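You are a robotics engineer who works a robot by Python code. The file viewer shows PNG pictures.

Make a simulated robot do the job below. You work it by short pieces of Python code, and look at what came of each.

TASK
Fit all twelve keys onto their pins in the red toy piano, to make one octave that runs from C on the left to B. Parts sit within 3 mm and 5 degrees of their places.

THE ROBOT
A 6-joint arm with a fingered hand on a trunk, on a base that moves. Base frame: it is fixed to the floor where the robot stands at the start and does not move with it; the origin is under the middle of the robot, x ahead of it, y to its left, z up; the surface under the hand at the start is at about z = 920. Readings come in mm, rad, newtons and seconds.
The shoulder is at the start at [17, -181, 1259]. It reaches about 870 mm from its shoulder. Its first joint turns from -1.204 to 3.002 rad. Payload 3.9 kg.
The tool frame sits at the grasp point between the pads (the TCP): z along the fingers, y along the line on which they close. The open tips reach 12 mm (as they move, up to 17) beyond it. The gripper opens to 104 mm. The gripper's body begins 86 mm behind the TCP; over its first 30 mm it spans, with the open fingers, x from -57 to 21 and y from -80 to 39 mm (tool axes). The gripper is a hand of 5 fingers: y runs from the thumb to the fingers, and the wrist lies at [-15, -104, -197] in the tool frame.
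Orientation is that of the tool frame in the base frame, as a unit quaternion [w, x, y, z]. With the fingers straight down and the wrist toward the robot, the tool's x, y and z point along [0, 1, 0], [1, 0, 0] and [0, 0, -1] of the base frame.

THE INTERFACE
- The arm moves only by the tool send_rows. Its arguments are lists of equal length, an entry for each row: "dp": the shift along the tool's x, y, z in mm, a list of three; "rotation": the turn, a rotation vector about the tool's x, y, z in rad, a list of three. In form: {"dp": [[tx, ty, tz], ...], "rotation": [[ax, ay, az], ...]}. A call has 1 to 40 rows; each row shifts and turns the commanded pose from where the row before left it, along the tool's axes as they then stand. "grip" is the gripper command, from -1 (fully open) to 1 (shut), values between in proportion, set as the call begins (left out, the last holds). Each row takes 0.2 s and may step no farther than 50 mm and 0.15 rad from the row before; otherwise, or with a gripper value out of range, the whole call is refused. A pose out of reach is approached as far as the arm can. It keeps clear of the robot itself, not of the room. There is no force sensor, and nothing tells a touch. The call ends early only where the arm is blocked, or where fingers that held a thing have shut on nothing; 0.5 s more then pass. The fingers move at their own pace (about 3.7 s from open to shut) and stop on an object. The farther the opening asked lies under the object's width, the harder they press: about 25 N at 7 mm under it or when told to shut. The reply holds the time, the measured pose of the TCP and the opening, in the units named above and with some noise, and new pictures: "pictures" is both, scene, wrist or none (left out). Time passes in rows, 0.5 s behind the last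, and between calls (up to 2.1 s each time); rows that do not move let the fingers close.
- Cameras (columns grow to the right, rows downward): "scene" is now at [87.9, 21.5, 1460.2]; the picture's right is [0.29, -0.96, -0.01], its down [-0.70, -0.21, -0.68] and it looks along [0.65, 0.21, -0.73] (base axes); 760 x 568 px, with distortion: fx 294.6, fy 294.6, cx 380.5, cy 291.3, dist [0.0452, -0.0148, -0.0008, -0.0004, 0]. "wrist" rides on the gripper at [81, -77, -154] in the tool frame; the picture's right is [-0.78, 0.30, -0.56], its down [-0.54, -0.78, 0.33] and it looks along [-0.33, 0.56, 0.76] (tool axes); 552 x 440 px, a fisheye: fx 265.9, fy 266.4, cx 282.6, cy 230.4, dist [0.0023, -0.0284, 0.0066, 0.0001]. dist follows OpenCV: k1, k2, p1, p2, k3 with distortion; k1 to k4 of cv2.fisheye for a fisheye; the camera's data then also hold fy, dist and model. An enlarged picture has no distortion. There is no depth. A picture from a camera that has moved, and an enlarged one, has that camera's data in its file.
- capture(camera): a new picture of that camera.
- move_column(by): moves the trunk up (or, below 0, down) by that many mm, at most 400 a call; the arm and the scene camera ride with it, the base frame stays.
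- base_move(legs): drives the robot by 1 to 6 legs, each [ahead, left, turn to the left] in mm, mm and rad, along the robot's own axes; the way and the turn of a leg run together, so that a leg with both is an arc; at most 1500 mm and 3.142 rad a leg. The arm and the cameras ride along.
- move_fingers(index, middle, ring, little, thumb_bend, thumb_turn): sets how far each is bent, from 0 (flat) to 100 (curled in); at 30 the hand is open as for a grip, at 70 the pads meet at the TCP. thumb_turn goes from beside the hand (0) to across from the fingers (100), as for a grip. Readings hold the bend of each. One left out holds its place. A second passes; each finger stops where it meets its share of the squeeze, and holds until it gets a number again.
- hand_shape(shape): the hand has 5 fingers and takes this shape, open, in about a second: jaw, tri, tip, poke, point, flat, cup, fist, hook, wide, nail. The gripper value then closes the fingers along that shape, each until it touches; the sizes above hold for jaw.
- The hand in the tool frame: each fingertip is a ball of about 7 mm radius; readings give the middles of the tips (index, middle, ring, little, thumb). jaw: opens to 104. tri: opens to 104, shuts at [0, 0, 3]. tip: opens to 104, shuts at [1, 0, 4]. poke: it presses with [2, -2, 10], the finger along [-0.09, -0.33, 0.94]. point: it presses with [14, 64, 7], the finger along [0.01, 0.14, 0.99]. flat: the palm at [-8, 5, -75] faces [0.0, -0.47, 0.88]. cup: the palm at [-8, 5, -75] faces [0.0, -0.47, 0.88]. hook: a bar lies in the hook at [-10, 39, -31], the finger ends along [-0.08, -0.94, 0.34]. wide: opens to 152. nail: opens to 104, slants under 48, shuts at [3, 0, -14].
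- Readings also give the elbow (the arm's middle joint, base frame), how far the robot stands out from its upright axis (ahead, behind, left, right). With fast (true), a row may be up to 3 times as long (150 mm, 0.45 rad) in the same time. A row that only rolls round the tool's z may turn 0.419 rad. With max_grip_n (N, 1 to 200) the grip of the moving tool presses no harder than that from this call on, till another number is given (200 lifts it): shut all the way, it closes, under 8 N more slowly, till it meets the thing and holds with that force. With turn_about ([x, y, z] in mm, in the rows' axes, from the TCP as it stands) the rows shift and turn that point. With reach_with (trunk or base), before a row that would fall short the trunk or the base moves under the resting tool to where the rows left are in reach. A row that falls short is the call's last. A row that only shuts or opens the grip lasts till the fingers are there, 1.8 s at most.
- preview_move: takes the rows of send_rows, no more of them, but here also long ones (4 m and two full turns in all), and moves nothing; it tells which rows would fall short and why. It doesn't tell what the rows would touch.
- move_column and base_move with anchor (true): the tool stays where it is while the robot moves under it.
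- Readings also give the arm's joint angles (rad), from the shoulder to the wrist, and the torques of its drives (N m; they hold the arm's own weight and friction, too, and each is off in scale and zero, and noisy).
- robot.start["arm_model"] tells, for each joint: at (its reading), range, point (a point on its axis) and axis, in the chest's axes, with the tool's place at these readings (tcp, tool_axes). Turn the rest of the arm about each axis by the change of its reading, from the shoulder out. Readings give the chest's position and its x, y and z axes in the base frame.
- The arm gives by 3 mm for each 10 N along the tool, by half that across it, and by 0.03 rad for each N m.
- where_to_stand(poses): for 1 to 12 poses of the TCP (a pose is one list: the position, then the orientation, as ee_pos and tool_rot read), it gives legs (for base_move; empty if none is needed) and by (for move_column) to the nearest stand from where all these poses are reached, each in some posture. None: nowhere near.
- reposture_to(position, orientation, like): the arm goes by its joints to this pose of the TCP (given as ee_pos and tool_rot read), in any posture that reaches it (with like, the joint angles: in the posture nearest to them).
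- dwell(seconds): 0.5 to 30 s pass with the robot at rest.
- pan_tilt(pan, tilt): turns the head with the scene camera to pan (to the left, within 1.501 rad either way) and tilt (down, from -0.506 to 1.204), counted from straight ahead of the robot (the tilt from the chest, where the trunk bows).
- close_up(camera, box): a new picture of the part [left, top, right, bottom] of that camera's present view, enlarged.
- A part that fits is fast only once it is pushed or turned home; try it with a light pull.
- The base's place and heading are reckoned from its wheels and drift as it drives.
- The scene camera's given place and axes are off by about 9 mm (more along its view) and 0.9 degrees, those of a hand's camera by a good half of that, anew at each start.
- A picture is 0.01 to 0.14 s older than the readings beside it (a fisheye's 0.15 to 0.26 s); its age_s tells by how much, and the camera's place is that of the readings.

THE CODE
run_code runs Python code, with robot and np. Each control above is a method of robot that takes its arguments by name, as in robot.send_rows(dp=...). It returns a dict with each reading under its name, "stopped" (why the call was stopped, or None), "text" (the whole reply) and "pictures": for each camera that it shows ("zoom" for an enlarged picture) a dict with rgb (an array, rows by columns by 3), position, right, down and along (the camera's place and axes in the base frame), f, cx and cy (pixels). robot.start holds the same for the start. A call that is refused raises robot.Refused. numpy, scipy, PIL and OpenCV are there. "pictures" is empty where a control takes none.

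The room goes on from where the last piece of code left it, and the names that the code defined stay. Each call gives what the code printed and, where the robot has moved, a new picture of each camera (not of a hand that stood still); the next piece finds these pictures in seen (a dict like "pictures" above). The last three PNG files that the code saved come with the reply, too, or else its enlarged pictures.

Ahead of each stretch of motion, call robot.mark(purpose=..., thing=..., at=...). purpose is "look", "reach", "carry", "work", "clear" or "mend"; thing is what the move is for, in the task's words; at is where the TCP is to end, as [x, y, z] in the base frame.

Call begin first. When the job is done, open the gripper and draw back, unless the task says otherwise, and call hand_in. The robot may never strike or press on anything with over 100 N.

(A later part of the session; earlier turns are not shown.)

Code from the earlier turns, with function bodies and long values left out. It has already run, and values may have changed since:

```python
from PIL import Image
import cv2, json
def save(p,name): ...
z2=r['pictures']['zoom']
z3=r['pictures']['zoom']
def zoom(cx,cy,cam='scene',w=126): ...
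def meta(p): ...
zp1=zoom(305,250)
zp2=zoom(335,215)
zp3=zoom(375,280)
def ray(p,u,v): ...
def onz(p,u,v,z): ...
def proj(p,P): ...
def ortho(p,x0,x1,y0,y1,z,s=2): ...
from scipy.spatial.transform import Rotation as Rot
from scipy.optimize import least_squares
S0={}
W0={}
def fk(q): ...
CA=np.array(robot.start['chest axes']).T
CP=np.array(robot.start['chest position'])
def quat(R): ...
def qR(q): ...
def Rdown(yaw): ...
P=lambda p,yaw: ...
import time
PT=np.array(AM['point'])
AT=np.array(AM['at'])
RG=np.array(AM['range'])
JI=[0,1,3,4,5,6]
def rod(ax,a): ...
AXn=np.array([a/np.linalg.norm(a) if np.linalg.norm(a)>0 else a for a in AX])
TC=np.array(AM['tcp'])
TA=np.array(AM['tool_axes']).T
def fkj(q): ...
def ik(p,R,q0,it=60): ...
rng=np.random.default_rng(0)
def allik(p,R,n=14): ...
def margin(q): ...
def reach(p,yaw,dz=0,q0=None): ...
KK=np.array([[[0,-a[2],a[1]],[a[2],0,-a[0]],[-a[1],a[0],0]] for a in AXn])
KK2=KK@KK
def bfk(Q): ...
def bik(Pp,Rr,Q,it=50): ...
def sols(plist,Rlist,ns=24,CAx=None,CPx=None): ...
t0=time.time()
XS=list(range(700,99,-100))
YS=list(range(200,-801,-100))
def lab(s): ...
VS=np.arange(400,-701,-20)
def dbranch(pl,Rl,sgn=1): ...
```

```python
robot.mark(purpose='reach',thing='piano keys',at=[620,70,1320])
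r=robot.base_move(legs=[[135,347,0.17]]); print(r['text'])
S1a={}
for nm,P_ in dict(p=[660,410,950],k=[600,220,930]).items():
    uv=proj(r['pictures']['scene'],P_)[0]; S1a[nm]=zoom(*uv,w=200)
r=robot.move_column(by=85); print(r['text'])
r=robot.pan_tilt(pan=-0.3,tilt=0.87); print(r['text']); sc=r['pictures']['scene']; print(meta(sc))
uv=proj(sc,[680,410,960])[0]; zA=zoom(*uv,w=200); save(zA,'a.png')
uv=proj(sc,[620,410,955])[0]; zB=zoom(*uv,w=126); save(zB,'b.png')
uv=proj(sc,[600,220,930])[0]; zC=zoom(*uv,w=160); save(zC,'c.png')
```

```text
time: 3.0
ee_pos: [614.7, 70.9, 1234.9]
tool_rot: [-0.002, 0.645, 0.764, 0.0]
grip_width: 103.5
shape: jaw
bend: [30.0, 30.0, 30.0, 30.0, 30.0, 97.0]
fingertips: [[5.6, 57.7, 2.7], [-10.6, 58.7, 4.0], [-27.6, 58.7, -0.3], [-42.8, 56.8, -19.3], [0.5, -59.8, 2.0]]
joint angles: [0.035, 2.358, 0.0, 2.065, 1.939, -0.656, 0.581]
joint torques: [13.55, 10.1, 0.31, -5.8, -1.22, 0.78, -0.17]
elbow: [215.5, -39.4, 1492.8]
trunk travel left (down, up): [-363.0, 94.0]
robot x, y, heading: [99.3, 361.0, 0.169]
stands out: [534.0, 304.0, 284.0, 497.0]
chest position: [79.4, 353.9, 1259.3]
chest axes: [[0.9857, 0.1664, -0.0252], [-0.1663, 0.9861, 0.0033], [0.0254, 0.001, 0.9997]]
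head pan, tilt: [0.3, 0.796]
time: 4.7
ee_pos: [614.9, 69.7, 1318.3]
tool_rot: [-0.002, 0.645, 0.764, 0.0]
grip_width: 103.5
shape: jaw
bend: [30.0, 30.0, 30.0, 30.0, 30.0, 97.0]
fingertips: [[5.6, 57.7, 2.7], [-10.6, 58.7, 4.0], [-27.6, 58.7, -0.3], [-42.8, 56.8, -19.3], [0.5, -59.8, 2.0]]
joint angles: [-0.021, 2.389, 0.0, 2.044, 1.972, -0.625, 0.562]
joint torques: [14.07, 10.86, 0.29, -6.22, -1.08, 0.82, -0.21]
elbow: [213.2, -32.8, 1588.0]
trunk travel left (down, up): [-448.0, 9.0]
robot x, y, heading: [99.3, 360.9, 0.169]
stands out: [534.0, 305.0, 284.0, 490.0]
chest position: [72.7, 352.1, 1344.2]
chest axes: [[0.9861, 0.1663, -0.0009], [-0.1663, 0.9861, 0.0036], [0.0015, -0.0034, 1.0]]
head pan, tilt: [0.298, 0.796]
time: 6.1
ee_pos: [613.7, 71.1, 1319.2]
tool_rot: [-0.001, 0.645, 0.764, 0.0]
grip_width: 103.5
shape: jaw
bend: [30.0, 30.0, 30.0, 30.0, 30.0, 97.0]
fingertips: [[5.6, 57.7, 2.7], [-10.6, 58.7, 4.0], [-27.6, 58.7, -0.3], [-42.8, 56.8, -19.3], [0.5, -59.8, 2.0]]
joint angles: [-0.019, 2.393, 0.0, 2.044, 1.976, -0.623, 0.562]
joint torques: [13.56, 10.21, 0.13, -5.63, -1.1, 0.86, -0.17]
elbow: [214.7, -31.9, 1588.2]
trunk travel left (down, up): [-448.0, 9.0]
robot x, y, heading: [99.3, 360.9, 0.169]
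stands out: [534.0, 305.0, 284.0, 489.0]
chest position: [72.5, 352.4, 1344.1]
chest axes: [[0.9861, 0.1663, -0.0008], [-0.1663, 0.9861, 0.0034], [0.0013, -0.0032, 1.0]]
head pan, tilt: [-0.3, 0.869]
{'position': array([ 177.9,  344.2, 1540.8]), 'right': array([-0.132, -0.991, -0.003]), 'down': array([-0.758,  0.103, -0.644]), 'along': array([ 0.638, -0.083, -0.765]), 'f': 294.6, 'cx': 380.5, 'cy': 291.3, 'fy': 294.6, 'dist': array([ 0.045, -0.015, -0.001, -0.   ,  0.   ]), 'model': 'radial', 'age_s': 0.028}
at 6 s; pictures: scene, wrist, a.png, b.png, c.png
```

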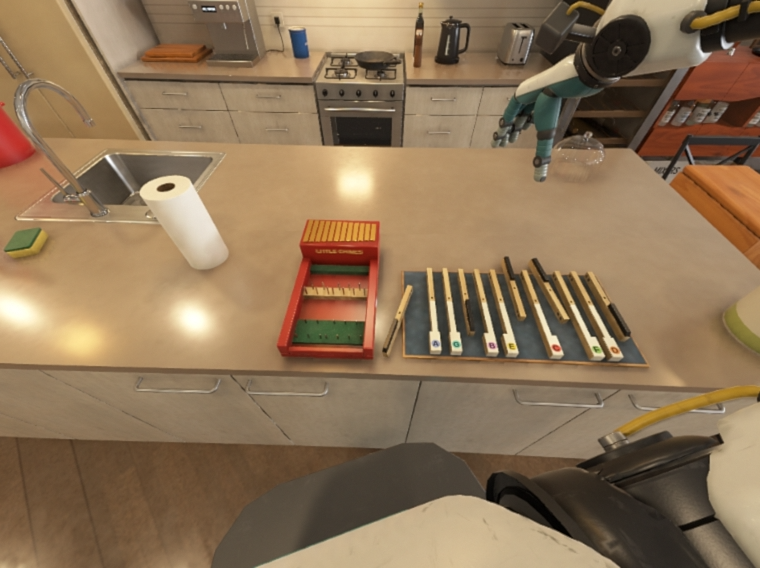

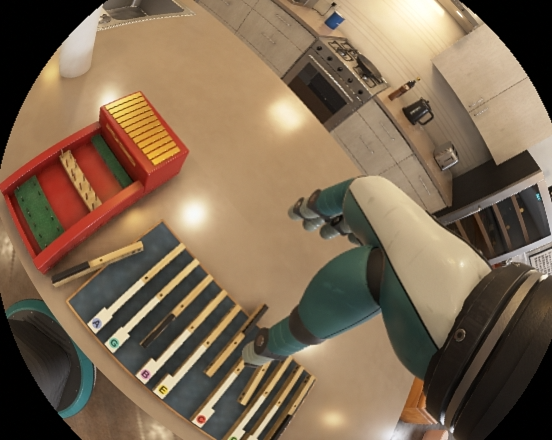

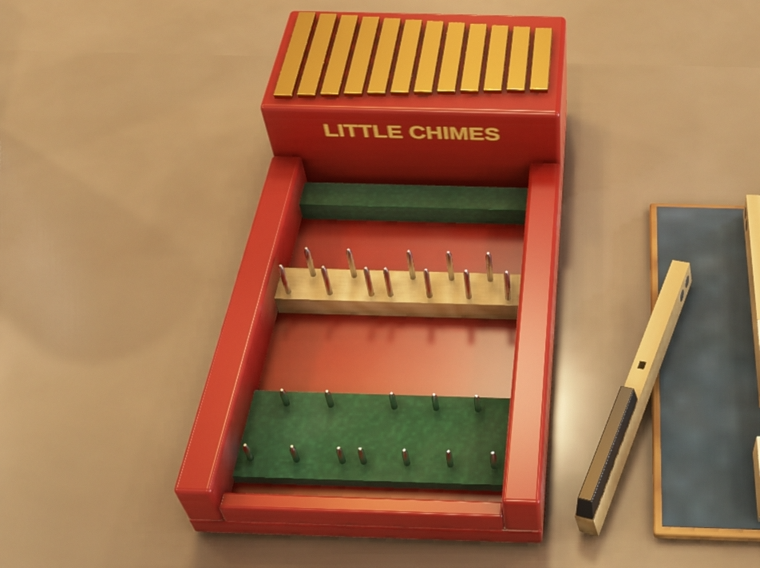

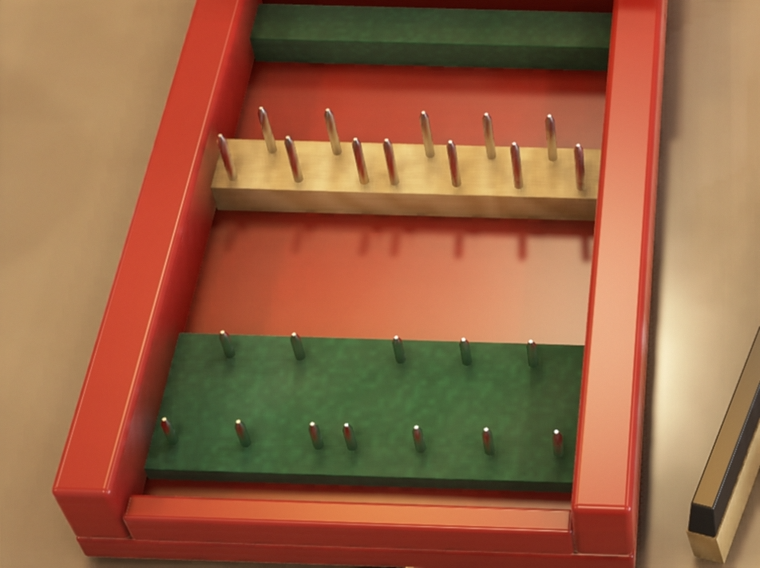

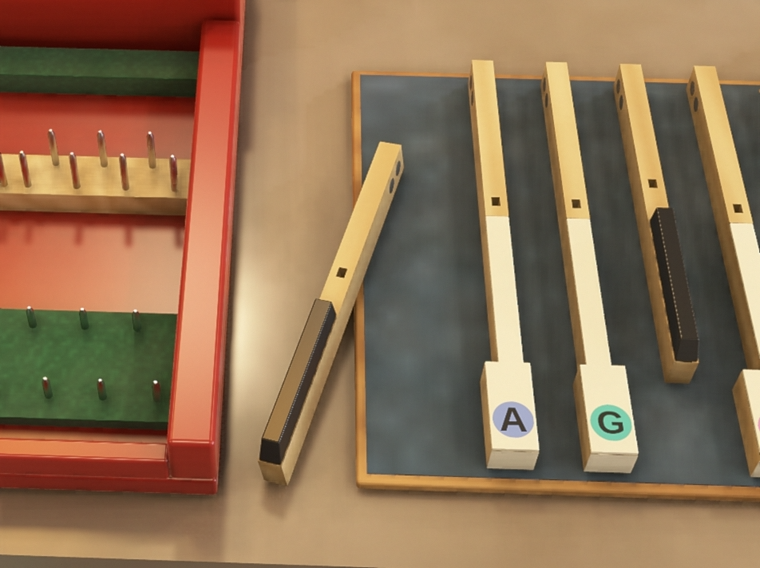

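```python
wr=seen['wrist']; sc=seen['scene']
W1={}
for nm,(cx,cy,w) in dict(p=(75,195,110),p2=(130,160,120),k=(130,295,130),k2=(200,350,130),k3=(260,385,110),k0=(100,265,100)).items():
    W1[nm]=zoom(cx,cy,'wrist',w=w); print(nm,meta(W1[nm]))
S1=dict(zA=zA,zB=zB,zC=zC)
for nm,P_ in dict(k1=[600,70,930],k2=[620,-90,930],k3=[560,-230,930],pb=[760,400,960]).items():
    uv=proj(sc,P_)[0]; S1[nm]=zoom(*uv,w=150)
save(W1['p'],'a.png'); save(W1['p2'],'b.png'); save(W1['k'],'c.png')
```

```text
p {'position': array([ 526.3,  136.7, 1473.6]), 'right': array([ 0.422, -0.717,  0.555]), 'down': array([-0.676, -0.657, -0.335]), 'along': array([ 0.605, -0.234, -0.761]), 'f': 528.1, 'cx': 894.2, 'cy': 397.0, 'age_s': 0.249}
p2 {'position': array([ 526.3,  136.7, 1473.6]), 'right': array([ 0.422, -0.717,  0.555]), 'down': array([-0.676, -0.657, -0.335]), 'along': array([ 0.605, -0.234, -0.761]), 'f': 686.8, 'cx': 802.0, 'cy': 528.9, 'age_s': 0.249}
k {'position': array([ 526.3,  136.7, 1473.6]), 'right': array([ 0.422, -0.717,  0.555]), 'down': array([-0.676, -0.657, -0.335]), 'along': array([ 0.605, -0.234, -0.761]), 'f': 633.1, 'cx': 768.5, 'cy': 54.7, 'age_s': 0.249}
k2 {'position': array([ 526.3,  136.7, 1473.6]), 'right': array([ 0.422, -0.717,  0.555]), 'down': array([-0.676, -0.657, -0.335]), 'along': array([ 0.605, -0.234, -0.761]), 'f': 800.1, 'cx': 605.9, 'cy': -179.8, 'age_s': 0.249}
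k3 {'position': array([ 526.3,  136.7, 1473.6]), 'right': array([ 0.422, -0.717,  0.555]), 'down': array([-0.676, -0.657, -0.335]), 'along': array([ 0.605, -0.234, -0.761]), 'f': 1033.5, 'cx': 393.4, 'cy': -455.3, 'age_s': 0.249}
k0 {'position': array([ 526.3,  136.7, 1473.6]), 'right': array([ 0.422, -0.717,  0.555]), 'down': array([-0.676, -0.657, -0.335]), 'along': array([ 0.605, -0.234, -0.761]), 'f': 747.9, 'cx': 959.9, 'cy': 132.9, 'age_s': 0.249}
at 6 s; pictures: a.png, b.png, c.png
```

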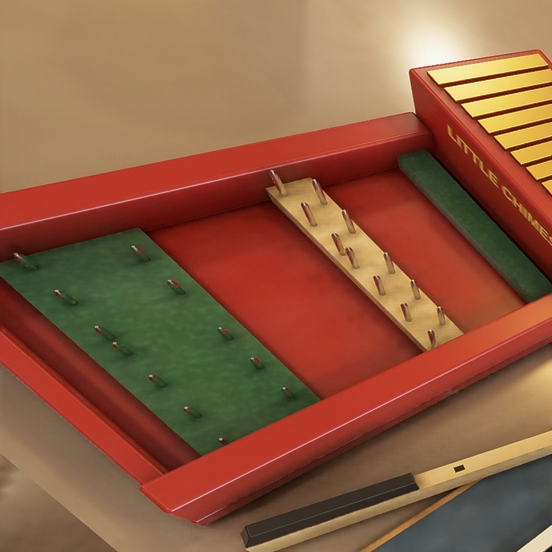

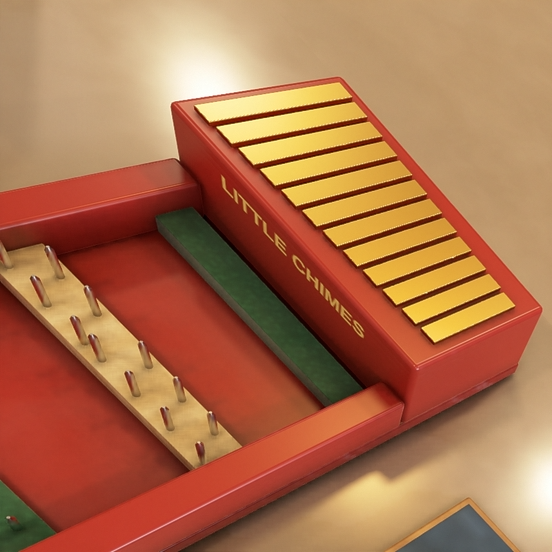

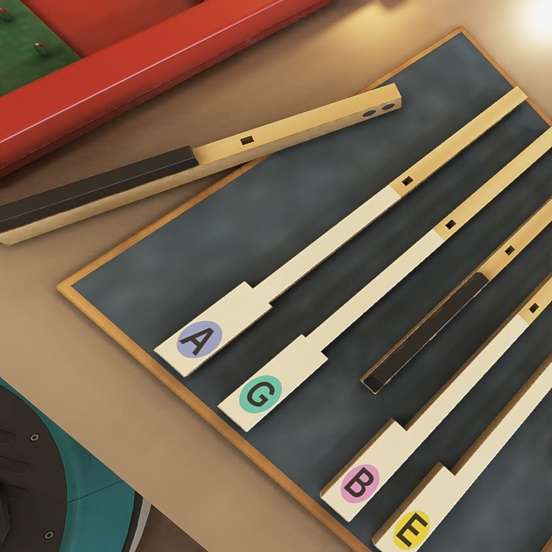

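```python
NAMES=['C','C#','D','D#','E','F','F#','G','G#','A','A#','B']; WH=['C','D','E','F','G','A','B']; BL=['C#','D#','F#','G#','A#']
obs=[]  # (view, pic, name, uv)
def add(view,pic,pre,names,uvs):
    for n,uv in zip(names,uvs):
        if uv is not None: obs.append((view,pic,pre+n,np.array(uv,float)))
add('S1',zB,'bt',WH,[(220,134),(288,136),(356,138),(387,139),(451,141),(515,143),(579,144)])
add('S1',zB,'bb',WH,[(233,178),(299,180),(365,182),(395,183),(456,185),(518,187),(581,189)])
add('S1',zB,'bt',BL,[(261,107),(328,109),(423,111),(486,113),(549,115)])
add('S1',zB,'bb',BL,[(273,151),(338,153),(431,155),(492,157),(553,159)])
add('S1',zB,'ft',WH,[(164,418),(238,420),(313,422),(347,424),(417,426),(487,428),(558,430)])
add('S1',zB,'fb',WH,[(171,442),(245,444),(318,446),(352,447),(420,450),(489,452),(559,455)])
add('S1',zB,'ft',BL,[(222,331),(294,333),(396,336),(464,338),(531,340)])
add('S1',zB,'fb',BL,[(230,356),(300,358),(401,361),(467,363),(533,365)])
add('W1',W1['p'],'bt',WH,[(272,170),(303,202),(334,234),(348,247),(376,276),(404,304),(432,331)])
add('W1',W1['p'],'bt',BL,[(315,179),(345,210),(386,252),(413,280),(440,307)])
add('W1',W1['p'],'ft',WH,[(15,254),(56,291),(96,326),(114,342),(151,375),(186,407),(222,439)])
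add('W1',W1['p'],'ft',BL,[(134,245),(169,280),(221,328),(252,358),(284,388)])
add('S0',zp1,'bt',WH,[(306,127),(355,142),(405,159),(428,166),(477,183),(526,198),(577,214)])
add('S0',zp1,'bb',WH,[(316,175),(365,191),(414,207),(437,215),(484,231),(532,247)])
add('S0',zp1,'bt',BL,[(351,117),(400,132),(473,155),(521,170),(570,186)])
add('S0',zp1,'ft',WH,[(134,315),(185,335),(237,354),(261,363),(312,382),(363,401),(417,422)])
add('S0',zp1,'fb',WH,[(143,344),(192,363),(244,383),(268,392),(319,411),(370,431)])
add('S0',zp1,'ft',BL,[(221,271),(272,289),(346,316),(396,334),(447,352)])
add('S0',zp1,'fb',BL,[(228,300),(279,318),(353,344),(401,363)])
# free points
F={ 'hA':[('S0',zp3,(514,205)),('S1',zC,(495.5,201.5)),('W1',W1['k'],(407,180.5))],
 'hG':[('S0',zp3,(608,237)),('S1',zC,(576,203.5)),('W1',W1['k'],(450,224))],
 'hb2':[('S0',zp3,(720,245)),('S1',zC,(652.5,183.5)),('W1',W1['k'],(509.5,250)),('W0',W0['b'],(43.5,80))],
 'hB':[('S0',z2,(581.5,232)),('S1',zC,(738,208.5)),('W1',W1['k'],(533.5,307.5)),('W0',W0['b'],(92.5,153))],
 'hb1':[('S0',zp3,(287,219)),('S1',zC,(342,272.5)),('W1',W1['k'],(247,140))],
 'hF':[('S0',S0['k4'],(278.5,101)),('W0',W0['a'],(226,178.5))],
 'hD':[('S0',S0['k4'],(408,144)),('W0',W0['a'],(313,247))],
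 'hb5':[('S0',S0['k4'],(545,155.5)),('W0',W0['a'],(420.5,289))],
 'hC':[('S0',z3,(279,194)),('W0',W0['b'],(315,328))],
 'hE':[('S0',z2,(658,257.5)),('W0',W0['b'],(170,215))],
 'hb3':[('S0',z3,(234,139.5)),('W0',W0['b'],(311.5,244.5))],
 'hb4':[('S0',z3,(355,181.5)),('W0',W0['b'],(435.5,352.5))],
 'A_fl':[('S0',zp3,(318,437)),('S1',zC,(489,449)),('W1',W1['k'],(154,351))],
 'A_fr':[('S0',zp3,(371,457)),('S1',zC,(539,451)),('W1',W1['k'],(181,377))],
 'A_br':[('S0',zp3,(622,68)),('S1',zC,(493,60.5)),('W1',W1['k'],(527,96))],
 'A_shl':[('S0',zp3,(378,354)),('S1',zC,(484,362)),('W1',W1['k'],(245,282))],
 'b1_br':[('S0',zp3,(445,118)),('S1',zC,(402,145)),('W1',W1['k'],(401,93))],
 'mat_fl':[('S0',zp3,(187,427)),('S1',zC,(367,473)),('W1',W1['k'],(73,287))],
 'mat_bl':[('S0',zp3,(475,54)),('S1',zC,(361,75)),('W1',W1['k'],(462,33))],
 'cheekR_fo':[('S0',zp1,(417,490)),('S1',zB,(631,510)),('W1',W1['p'],(167,512))],
 'cheekR_fi':[('S0',zp1,(374,473)),('S1',zB,(574,507)),('W1',W1['p'],(140,487))],
 'cheekL_bi':[('S0',zp1,(433,22)),('S1',zA,(301,158)),('W1',W1['p'],(432,133))],
 'box_fr':[('S0',zp2,(576,240)),('S1',zA,(562,112)),('W1',W1['p2'],(417,368))],
 'box_fl':[('S0',zp2,(207,139)),('S1',zA,(262,107)),('W1',W1['p2'],(171,103))],
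 'box_br':[('S0',zp2,(681,132)),('S1',zA,(566,17)),('W1',W1['p2'],(543,307))],
 'back_fl':[('S0',zp1,(407,86)),('S1',zB,(251,35)),('W1',W1['p'],(397,157))],
 'bal_fl':[('S0',zp1,(297,178)),('S1',zB,(211,187)),('W1',W1['p'],(266,188))],
 'fr_bl':[('S0',zp1,(205,274)),('S1',zB,(180,333)),('W1',W1['p'],(139,228))],
}
def camc(p,x):
    # x: shift (mm) and turn (rad) in the camera's own axes
    R=np.stack([p['right'],p['down'],p['along']],1); U,_,Vt=np.linalg.svd(R); R=U@Vt
    R2=R@Rot.from_rotvec(x[3:]).as_matrix(); q=dict(p); q['position']=np.array(p['position'])+R@x[:3]
    q['right'],q['down'],q['along']=R2.T; return q
def tri(rs):
    A=np.zeros((3,3)); b=np.zeros(3)
    for o,d in rs: M=np.eye(3)-np.outer(d,d); A+=M; b+=M@o
    return np.linalg.solve(A,b)
def Rz(a): return Rot.from_rotvec([0,0,a]).as_matrix()
V=['S0','S1','W0','W1']; FN=list(F)
x0=np.r_[np.zeros(24),[680,400,-.17],[(5.5-i)*13.7 for i in range(12)],[14,-135,-90,975,950,955,942],np.concatenate([tri([ray(p,*uv) for _,p,uv in F[n]]) for n in FN])]
def pinpos(x,name):
    kind,n=name[:2],name[2:]; blk='#' in n; g=x[39:46]
    a=(g[0] if blk else 0) if kind[0]=='b' else (g[2] if blk else g[1])
    z={'bt':g[3],'bb':g[4],'ft':g[5],'fb':g[6]}[kind]
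    return Rz(x[26])@np.array([a,x[27+NAMES.index(n)],z])+[x[24],x[25],0]
def res(x):
    o=[]
    cache={}
    def C(v,p):
        if id(p) not in cache: cache[id(p)]=camc(p,x[6*V.index(v):6*V.index(v)+6])
        return cache[id(p)]
    for v,p,n,uv in obs: o.append(proj(C(v,p),pinpos(x,n))[0]-uv)
    for i,n in enumerate(FN):
        for v,p,uv in F[n]: o.append(proj(C(v,p),x[46+3*i:49+3*i])[0]-uv)
    for i,v in enumerate(V):
        k=1 if v[0]=='S' else .6
        o.append(x[6*i:6*i+3]/(6*k+(3 if v[1]=='0' else 0))); o.append(x[6*i+3:6*i+6]/(.01*k))
    o.append([(x[27]+x[38])*10])
    return np.concatenate(o)
s=least_squares(res,x0,x_scale='jac',loss='soft_l1'); xb=s.x
print('rms',np.sqrt(np.mean(s.fun**2)),np.abs(s.fun).max())
for i,v in enumerate(V): print(v,xb[6*i:6*i+3],np.degrees(xb[6*i+3:6*i+6]))
print(xb[24:26],np.degrees(xb[26]),xb[27:39],xb[39:46])
for i,n in enumerate(FN): print(n,xb[46+3*i:49+3*i].round(1),(Rz(-xb[26])@(xb[46+3*i:49+3*i]-[xb[24],xb[25],0])).round(1))
```

```text
rms 0.6803220154514023 3.7386460698075155
S0 [-4.413 -2.434 -4.689] [ 0.208  0.39  -0.85 ]
S1 [-0.003  0.848 -1.272] [ 0.611  0.02  -0.621]
W0 [ 0.628 -3.321 -0.583] [0.048 0.054 0.036]
W1 [0.019 1.019 1.593] [0.152 0.83  0.165]
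[672.87  395.452] -9.147508725935863 [ 74.227  60.32   46.152  32.218  18.011   5.203  -7.94  -21.178 -34.197 -47.45  -60.546 -74.227] [  16.039 -124.506  -83.991  990.891  963.199  970.359  953.892]
hA [636.4 151.6 958.2] [   2.7 -246.5  958.2]
hG [629.5 109.  958. ] [   2.7 -289.7  958. ]
hb2 [638.1  63.7 958.7] [  18.4 -333.1  958.7]
hB [616.   23.6 958.3] [   2.9 -376.1  958.3]
hb1 [601.4 241.3 955.6] [ -46.  -163.6  955.6]
hF [ 582.2 -190.4  958. ] [   3.6 -592.8  958. ]
hD [ 575.1 -233.2  958.3] [   3.4 -636.2  958.3]
hb5 [ 583.6 -278.6  959. ] [  19.  -679.7  959. ]
hC [ 595.7 -104.8  957.7] [   3.4 -506.1  957.7]
hE [608.9 -19.1 958.4] [   2.7 -419.5  958.4]
hb3 [641.6 -69.8 958.8] [  43.1 -464.3  958.8]
hb4 [ 624.2 -157.2  958.6] [  39.8 -553.4  958.6]
A_fl [491.5 188.5 954.7] [-146.1 -233.2  954.7]
A_fr [486.8 166.5 956.5] [-147.3 -255.6  956.5]
A_br [739.5 128.6 960.5] [ 108.2 -252.9  960.5]
A_shl [538.9 180.2 955.2] [ -98.  -233.8  955.2]
b1_br [679.5 195.2 961.4] [  38.3 -196.7  961.4]
mat_fl [496.3 245.3 935.4] [-150.4 -176.3  935.4]
mat_bl [756.4 202.6 939.3] [ 113.1 -177.1  939.3]
cheekR_fo [495.6 318.9 980. ] [-162.9 -103.8  980. ]
cheekR_fi [499.4 338.9 979.4] [-162.3  -83.4  979.4]
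cheekL_bi [795.8 459.6 983.1] [111.1  82.9 983.1]
box_fr [ 767.8  275.  1029.5] [ 112.9 -103.9 1029.5]
box_fl [ 800.   478.8 1028.5] [ 112.3  102.5 1028.5]
box_br [ 873.9  257.9 1031.4] [ 220.4 -103.9 1031.4]
back_fl [767.  463.3 963.8] [ 82.2  82.  963.8]
bal_fl [680.9 477.8 962.7] [ -5.1  82.6 962.7]
fr_bl [612.6 488.7 954. ] [-74.3  82.5 954. ]
at 6 s; pictures: none, as the robot has not moved
```

```python
zh=zoom(530,135,w=150); save(zh,'a.png')
zw1=zoom(275,345,'wrist',w=100); zw2=zoom(325,212,'wrist',w=100)
Image.fromarray(np.hstack([zw1['rgb'],zw2['rgb']])).save('b.png')
r=robot.capture(camera='wrist'); print(r.keys()); print(r['text'])
tips=np.array(robot.start['fingertips'])@qR([-0.001, 0.645, 0.764, 0.0]).T+[613.7, 71.1, 1319.2]
print(proj(zh,tips),proj(zw1,tips),proj(zw2,tips))
```

```text
dict_keys(['stopped', 'text', 'taken', 'pictures'])
taken
[[199.11  307.658]
 [238.993 304.022]
 [287.334 284.171]
 [350.244 220.199]
 [433.091 475.18 ]] [[ 373.473 -399.805]
 [ 440.632 -350.657]
 [ 526.773 -307.616]
 [ 664.97  -287.3  ]
 [ 145.06   349.67 ]] [[  99.048  307.774]
 [ 172.128  361.254]
 [ 265.861  408.089]
 [ 416.241  430.196]
 [-149.499 1123.315]]
at 6 s; pictures: a.png, b.png
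```

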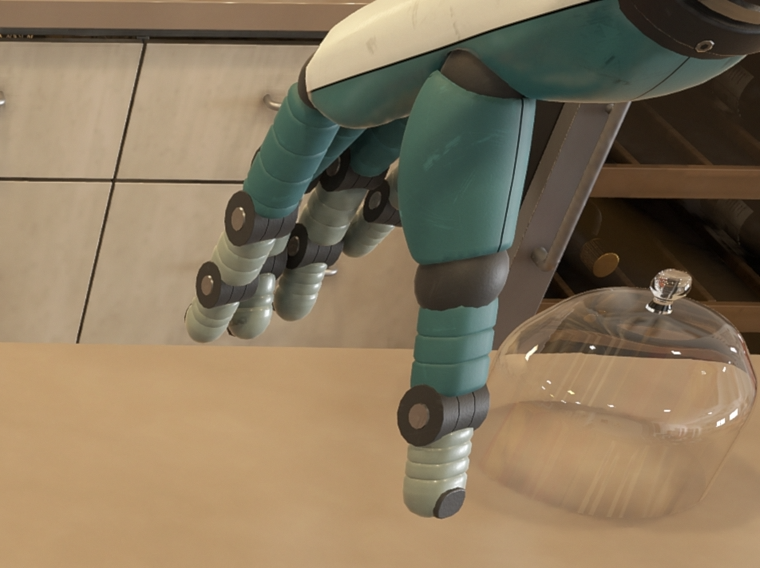

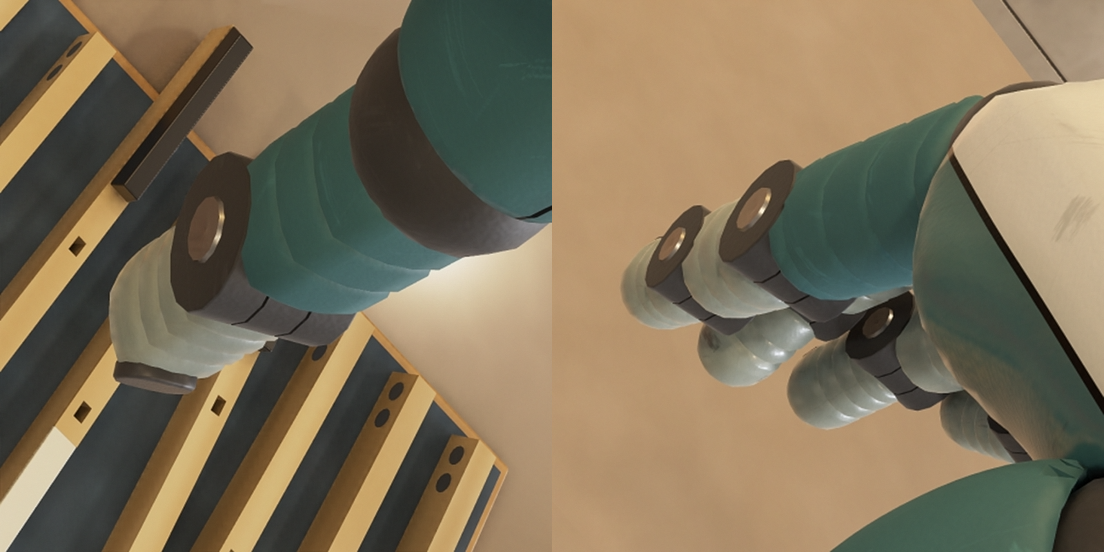

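```python
ST={'r':None}
def upd(r):
    ST['r']=r; return r
def pose(r=None):
    r=r or ST['r']; return np.array(r['ee_pos'],float),qR(r['tool_rot'])
def brief(r):
    p,R=pose(r); print('t',r['time'],'stop',r['stopped'],'pos',p,'yaw %.2f'%np.degrees(np.arctan2(R[1,1],R[0,1])),'z',R[:,2],'w',r['grip_width'],'q',np.round(r['joint angles'],2),'trunk',r['trunk travel left (down, up)'])
def ikw(p,R,r,sgn=1):
    CAx=np.array(r['chest axes']).T; CPx=np.array(r['chest position'])
    Q,ok,mg=bik(((np.array(p,float)-CPx)@CAx)[None],(CAx.T@R)[None],np.array([[0.7,0.2,0,1.1,0.8*sgn,-1.8,-1.4*sgn]]))
    return Q[0],ok[0],mg[0]
H1=dict(zh=zh,zw1=zw1,zw2=zw2)
tgt=[675.9,145.2,1090]
robot.mark(purpose='reach',thing='key A',at=[676,145,950])
r=upd(robot.hand_shape(shape='tri')); print(r['fingertips'],r['bend'])
q,ok,mg=ikw(tgt,Rdown(80.85),r); print(q,ok,mg, ikw([675.9,145.2,945],Rdown(80.85),r))
if ok and mg>0.02:
    r=upd(robot.reposture_to(position=tgt,orientation=quat(Rdown(80.85)),like=[float(a) for a in q])); print(r['text'])
```

```text
[[7.9, 58.5, 2.4], [-8.4, 59.2, 4.8], [-25.2, -7.9, -50.7], [-36.3, -8.9, -54.4], [0.5, -59.8, 2.0]] [31.0, 30.0, 92.0, 92.0, 30.0, 97.0]
[ 0.771  0.473  0.     1.444  1.102 -1.947 -0.969] True 0.059856216442998544 (array([ 0.634,  0.398,  0.   ,  1.208,  0.971, -1.698, -1.25 ]), np.True_, np.float64(0.30941071577996904))
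time: 12.3
ee_pos: [676.6, 144.2, 1089.8]
tool_rot: [0.0, 0.081, 0.997, -0.002]
grip_width: 101.9
shape: tri
bend: [31.0, 30.0, 95.0, 96.0, 30.0, 97.0]
fingertips: [[7.9, 58.5, 2.4], [-8.4, 59.2, 4.8], [-25.1, -7.5, -54.7], [-37.7, -7.5, -61.3], [0.6, -59.5, 2.1]]
joint angles: [0.761, 0.471, 0.0, 1.473, 1.101, -1.951, -0.951]
joint torques: [22.7, 6.68, 0.16, 6.34, 0.21, 0.55, -0.07]
elbow: [389.3, 73.4, 1154.9]
trunk travel left (down, up): [-448.0, 9.0]
robot x, y, heading: [99.3, 360.9, 0.169]
stands out: [597.0, 304.0, 284.0, 465.0]
chest position: [74.6, 352.7, 1344.5]
chest axes: [[0.9861, 0.1663, -0.0019], [-0.1663, 0.9861, 0.0031], [0.0024, -0.0027, 1.0]]
head pan, tilt: [-0.3, 0.869]
at 12 s; pictures: scene, wrist
```

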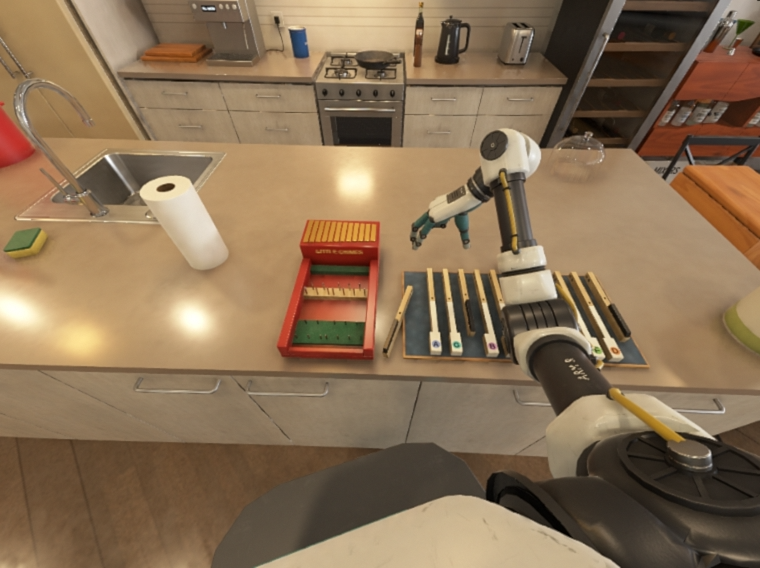

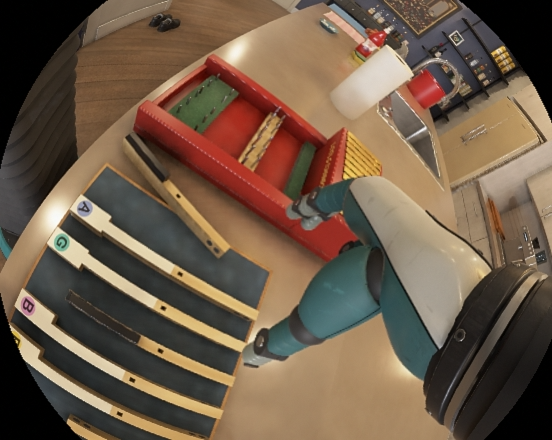

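```python
r2=ST['r']; wr=seen['wrist']; sc=seen['scene']
W2={}
for nm,(cx,cy,w) in dict(a=(200,300,150),b=(110,230,130),c=(190,115,140),d=(280,165,140),e=(100,330,130),f=(180,200,130)).items():
    W2[nm]=zoom(cx,cy,'wrist',w=w); print(nm,W2[nm]['f'],W2[nm]['position'],W2[nm]['along'])
S2={}
for nm,P_,w in [('p',[650,410,955],150),('k',[610,160,940],150),('h',[676,145,1090],126)]:
    S2[nm]=zoom(*proj(sc,P_)[0],w=w); print(S2[nm]['position'],S2[nm]['along'])
H2=dict(zw1=zoom(275,345,'wrist',w=100),zw2=zoom(325,212,'wrist',w=100))
print(wr['position'],wr['along'])
Image.fromarray(np.hstack([W2['a']['rgb'],W2['b']['rgb']])).save('a.png')
Image.fromarray(np.hstack([W2['c']['rgb'],W2['d']['rgb']])).save('b.png')
Image.fromarray(np.hstack([W2['e']['rgb'],W2['f']['rgb']])).save('c.png')
```

```text
a 761.9 [ 584.4   82.8 1244.4] [ 0.42   0.492 -0.763]
b 628.8 [ 584.4   82.8 1244.4] [ 0.42   0.492 -0.763]
c 707.5 [ 584.4   82.8 1244.4] [ 0.42   0.492 -0.763]
d 948.1 [ 584.4   82.8 1244.4] [ 0.42   0.492 -0.763]
e 283.1 [ 584.4   82.8 1244.4] [ 0.42   0.492 -0.763]
f 887.7 [ 584.4   82.8 1244.4] [ 0.42   0.492 -0.763]
[ 179.6  345.  1541.6] [ 0.638 -0.083 -0.766]
[ 179.6  345.  1541.6] [ 0.638 -0.083 -0.766]
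[ 179.6  345.  1541.6] [ 0.638 -0.083 -0.766]
[ 584.4   82.8 1244.4] [ 0.42   0.492 -0.763]
at 12 s; pictures: a.png, b.png, c.png
```

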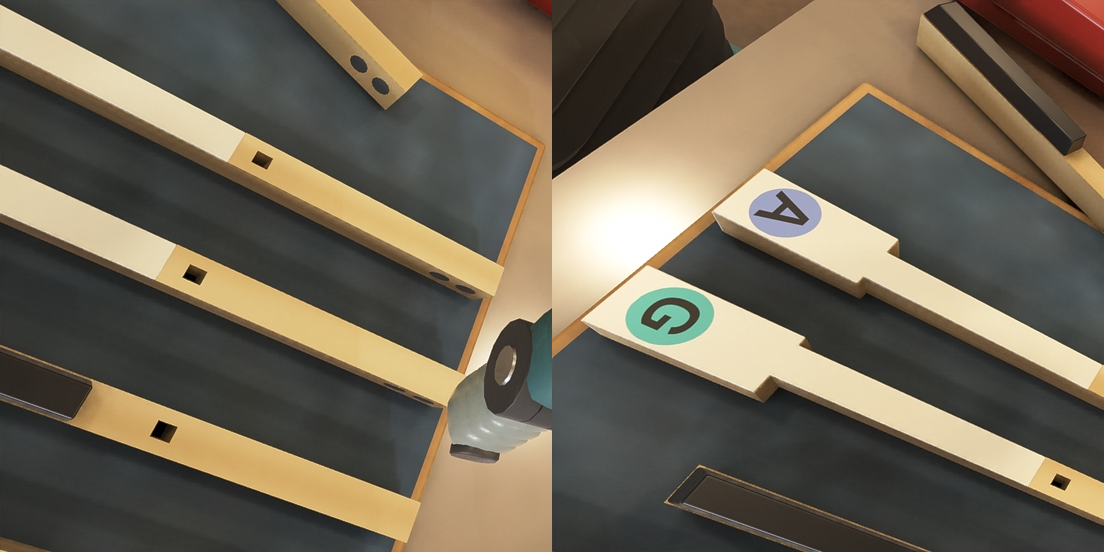

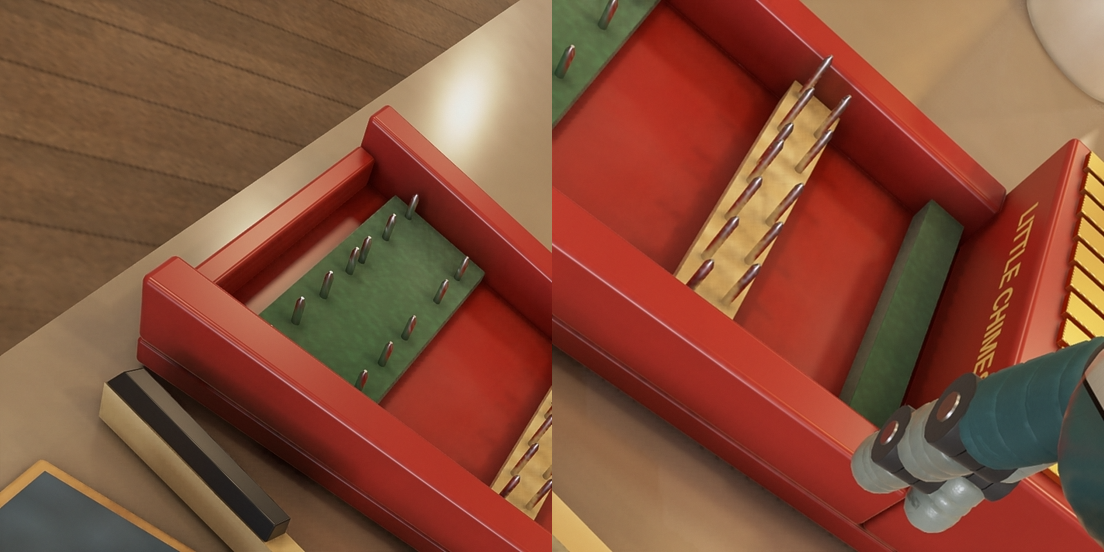

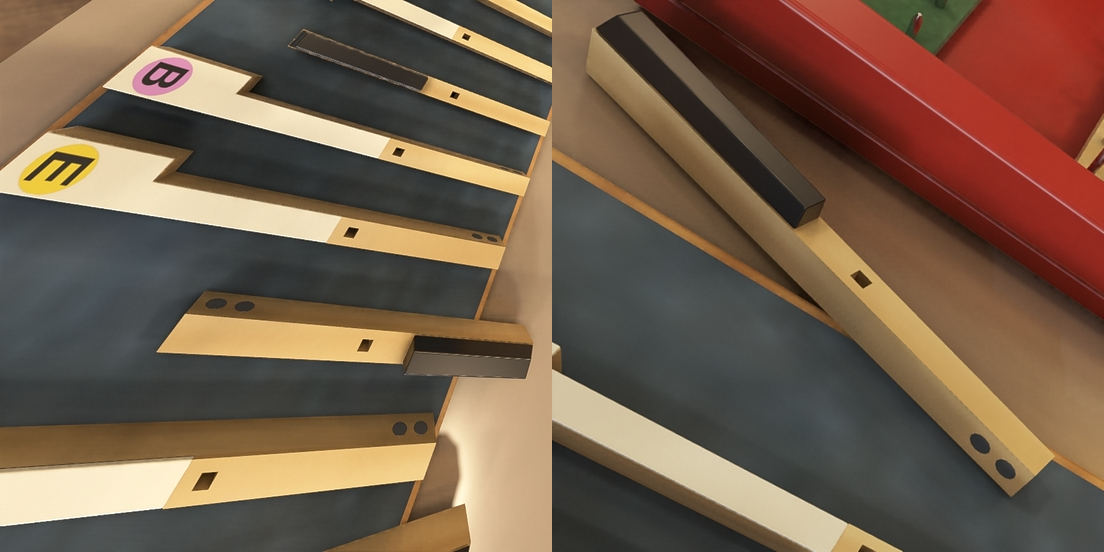

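```python
F['hA']+= [('W2',W2['a'],(262,160))]; F['hG']+=[('W2',W2['a'],(195,274.5)),('W2',W2['b'],(508.5,482))]; F['hb2']+=[('W2',W2['a'],(163.5,432))]
F['hB']+=[('W2',W2['e'],(398.5,152.5))]; F['hE']+=[('W2',W2['e'],(351.5,232.5))]; F['hb3']+=[('W2',W2['e'],(365.5,345.5))]; F['hC']+=[('W2',W2['e'],(205,481))]
F['A_fl']+=[('W2',W2['b'],(214,168))]; F['A_fr']+=[('W2',W2['b'],(160,211))]; F['A_br']+=[('W2',W2['a'],(492,297))]; F['A_shl']+=[('W2',W2['b'],(347,239))]
F['b1_br']+=[('W2',W2['f'],(485,476))]; F['mat_fl']+=[('W2',W2['b'],(317,94))]; F['mat_bl']+=[('W2',W2['a'],(536,148))]
F['back_fl']+=[('W2',W2['d'],(381,200))]; F['bal_fl']+=[('W2',W2['d'],(243,80))]; F['fr_bl']+=[('W2',W2['c'],(485,272))]
add('W2',W2['c'],'ft',WH,[(416,195),(393,214),(368,236),(356,247),(330,271),(301,297)])
add('W2',W2['c'],'ft',BL,[(467,256),(446,279),(413,316),(390,341),(364,370)])
add('W2',W2['d'],'bt',WH,[(279,56),(262,88),(241,123),(232,140),(210,177),(186,217),(161,260)])
add('W2',W2['d'],'bt',BL,[(298,95),(281,129),(252,183),(231,222),(208,264)])
RD={'0':robot.start,'1':dict(ee_pos=[613.7, 71.1, 1319.2],tool_rot=[-0.001, 0.645, 0.764, 0.0],fingertips=robot.start['fingertips']),'2':r2}
def tipsw(r): p,R=pose(r); return np.array(r['fingertips'])@R.T+p
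V=['S0','S1','S2','W0','W1','W2']
# x: 0:6 scene err, 6:12 wrist err, 12:15 odo of stand 0 ; tail: per view noise
def mv(p,R,t):
    q=dict(p); q['position']=R@np.array(p['position'])+t
    for k in ('right','down','along'): q[k]=R@np.array(p[k])
    return q
nF=46+3*len(FN)
def camv(x,v,p):
    e=x[0:6] if v[0]=='S' else x[6:12]; i=V.index(v)
    q=camc(p,e+x[nF+6*i:nF+6*i+6])
    return mv(q,Rz(x[14]),np.r_[x[12:14],0]) if v[1]=='0' else q
def res(x):
    o=[]; cache={}
    def C(v,p):
        if id(p) not in cache: cache[id(p)]=camv(x,v,p)
        return cache[id(p)]
    for v,p,n,uv in obs: o.append(proj(C(v,p),pinpos(x,n))[0]-uv)
    for i,n in enumerate(FN):
        for v,p,uv in F[n]: o.append(proj(C(v,p),x[46+3*i:49+3*i])[0]-uv)
    o+= [x[0:3]/[5,5,9],x[3:6]/.01,x[6:9]/[3,3,5],x[9:12]/.006,x[12:15]/[8,8,.015],x[15:24]]
    o.append(x[nF:]/np.tile([.5,.5,.5,.0015,.0015,.0015],len(V)))
    o.append([(x[27]+x[38])*10])
    return np.concatenate(o)
x0=np.r_[np.zeros(24),xb[24:nF],np.zeros(36)]
s=least_squares(res,x0,x_scale='jac',loss='soft_l1',max_nfev=30); xc=s.x
print('rms',np.sqrt(np.mean(s.fun**2)),np.abs(s.fun).max())
sd=np.sqrt(np.diag(np.linalg.inv(s.jac.T@s.jac)))
print(xc[:3],np.degrees(xc[3:6]),xc[6:9],np.degrees(xc[9:12]),xc[12:15]); print('sd',sd[:15],sd[46:49])
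print(xc[nF:].reshape(-1,6)*[1,1,1,57.3,57.3,57.3])
print(xc[24:26],np.degrees(xc[26]),xc[27:39],xc[39:46])
for i,n in enumerate(FN): print(n,xc[46+3*i:49+3*i].round(1),(Rz(-xc[26])@(xc[46+3*i:49+3*i]-[xc[24],xc[25],0])).round(1))
ims=[]
for v,p,rr in [('S2',S2['h'],r2),('W2',H2['zw1'],r2),('W2',H2['zw2'],r2)]:
    q=camv(xc,v,p); im=p['rgb'].copy()
    for t in tipsw(rr)[[0,1,4]]:
        d=t-q['position']; d/=np.linalg.norm(d); e1=np.cross(d,[0,0,1]); e1/=np.linalg.norm(e1); e2=np.cross(d,e1)
        a=np.linspace(0,6.283,40)[:,None]
        for uv in proj(q,t+7*(np.cos(a)*e1+np.sin(a)*e2)): cv2.circle(im,tuple(np.round(uv).astype(int)),1,(255,0,255),-1)
    ims.append(im[:552])
Image.fromarray(np.hstack(ims)).save('a.png')
```

```text
rms 0.6767292949088732 3.0934134477211614
[ -0.989   1.48  -13.856] [-0.029 -0.169 -0.861] [-0.83   4.016 -3.314] [0.169 0.233 0.012] [-2.385  2.56  -0.001]
sd [2.032 3.009 3.562 0.003 0.003 0.004 2.305 1.725 3.334 0.003 0.003 0.003 1.414 1.684 0.002] [1.09  1.096 4.557]
[[-0.035 -0.206 -0.106 -0.02   0.047 -0.053]
 [ 0.025  0.225  0.081  0.019 -0.052  0.037]
 [-0.    -0.     0.     0.    -0.    -0.   ]
 [ 0.024  0.068 -0.036 -0.002 -0.008 -0.013]
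 [-0.126 -0.075  0.126  0.024  0.026  0.011]
 [ 0.077  0.075 -0.117 -0.012 -0.005  0.002]]
[664.931 402.269] -8.830006849704084 [ 75.251  61.063  46.822  32.585  18.274   5.295  -8.16  -21.477 -34.767 -48.168 -61.496 -75.251] [  16.004 -126.379  -85.554  987.312  958.932  967.399  950.704]
hA [628.7 155.  953.9] [   2.2 -249.9  953.9]
hG [622.1 111.9 953.7] [   2.2 -293.5  953.7]
hb2 [631.   66.1 954. ] [  18.1 -337.4  954. ]
hB [608.7  25.5 953.9] [   2.3 -381.   953.9]
hb1 [592.9 245.7 951.8] [ -47.1 -165.8  951.8]
hF [ 574.5 -190.3  954.3] [   1.6 -599.4  954.3]
hD [ 567.4 -233.4  954.7] [   1.1 -643.1  954.7]
hb5 [ 576.1 -279.   955.1] [  16.9 -686.9  955.1]
hC [ 588.4 -103.9  953.3] [   2.1 -511.9  953.3]
hE [601.9 -17.4 953.6] [   2.2 -424.4  953.6]
hb3 [635.2 -68.3 953.8] [  42.9 -469.6  953.8]
hb4 [ 617.1 -156.7  954.3] [  38.6 -559.7  954.3]
A_fl [481.9 191.6 951.7] [-148.5 -236.3  951.7]
A_fr [478.  169.1 952.4] [-148.9 -259.1  952.4]
A_br [732.5 132.1 955.8] [ 108.2 -256.6  955.8]
A_shl [529.9 183.6 952. ] [ -99.9 -236.8  952. ]
b1_br [672.5 199.8 956.8] [  38.6 -198.9  956.8]
mat_fl [486.4 249.3 932.1] [-152.9 -178.6  932.1]
mat_bl [749.3 207.5 934.5] [ 113.3 -179.5  934.5]
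cheekR_fo [485.7 323.6 977.4] [-165.  -105.3  977.4]
cheekR_fi [489.4 343.9 976.7] [-164.5  -84.6  976.7]
cheekL_bi [788.7 467.9 978.9] [112.2  83.8 978.9]
box_fr [ 761.7  280.4 1025.5] [ 114.3 -105.5 1025.5]
box_fl [ 793.3  487.3 1024.9] [ 113.8  103.7 1024.9]
box_br [ 869.   263.9 1026.7] [ 222.9 -105.4 1026.7]
back_fl [759.9 471.7 959.4] [ 83.2  83.2 959.4]
bal_fl [672.1 485.7 959.1] [ -5.7  83.5 959.1]
fr_bl [602.9 496.4 950.9] [-75.8  83.5 950.9]
at 12 s; pictures: a.png
```

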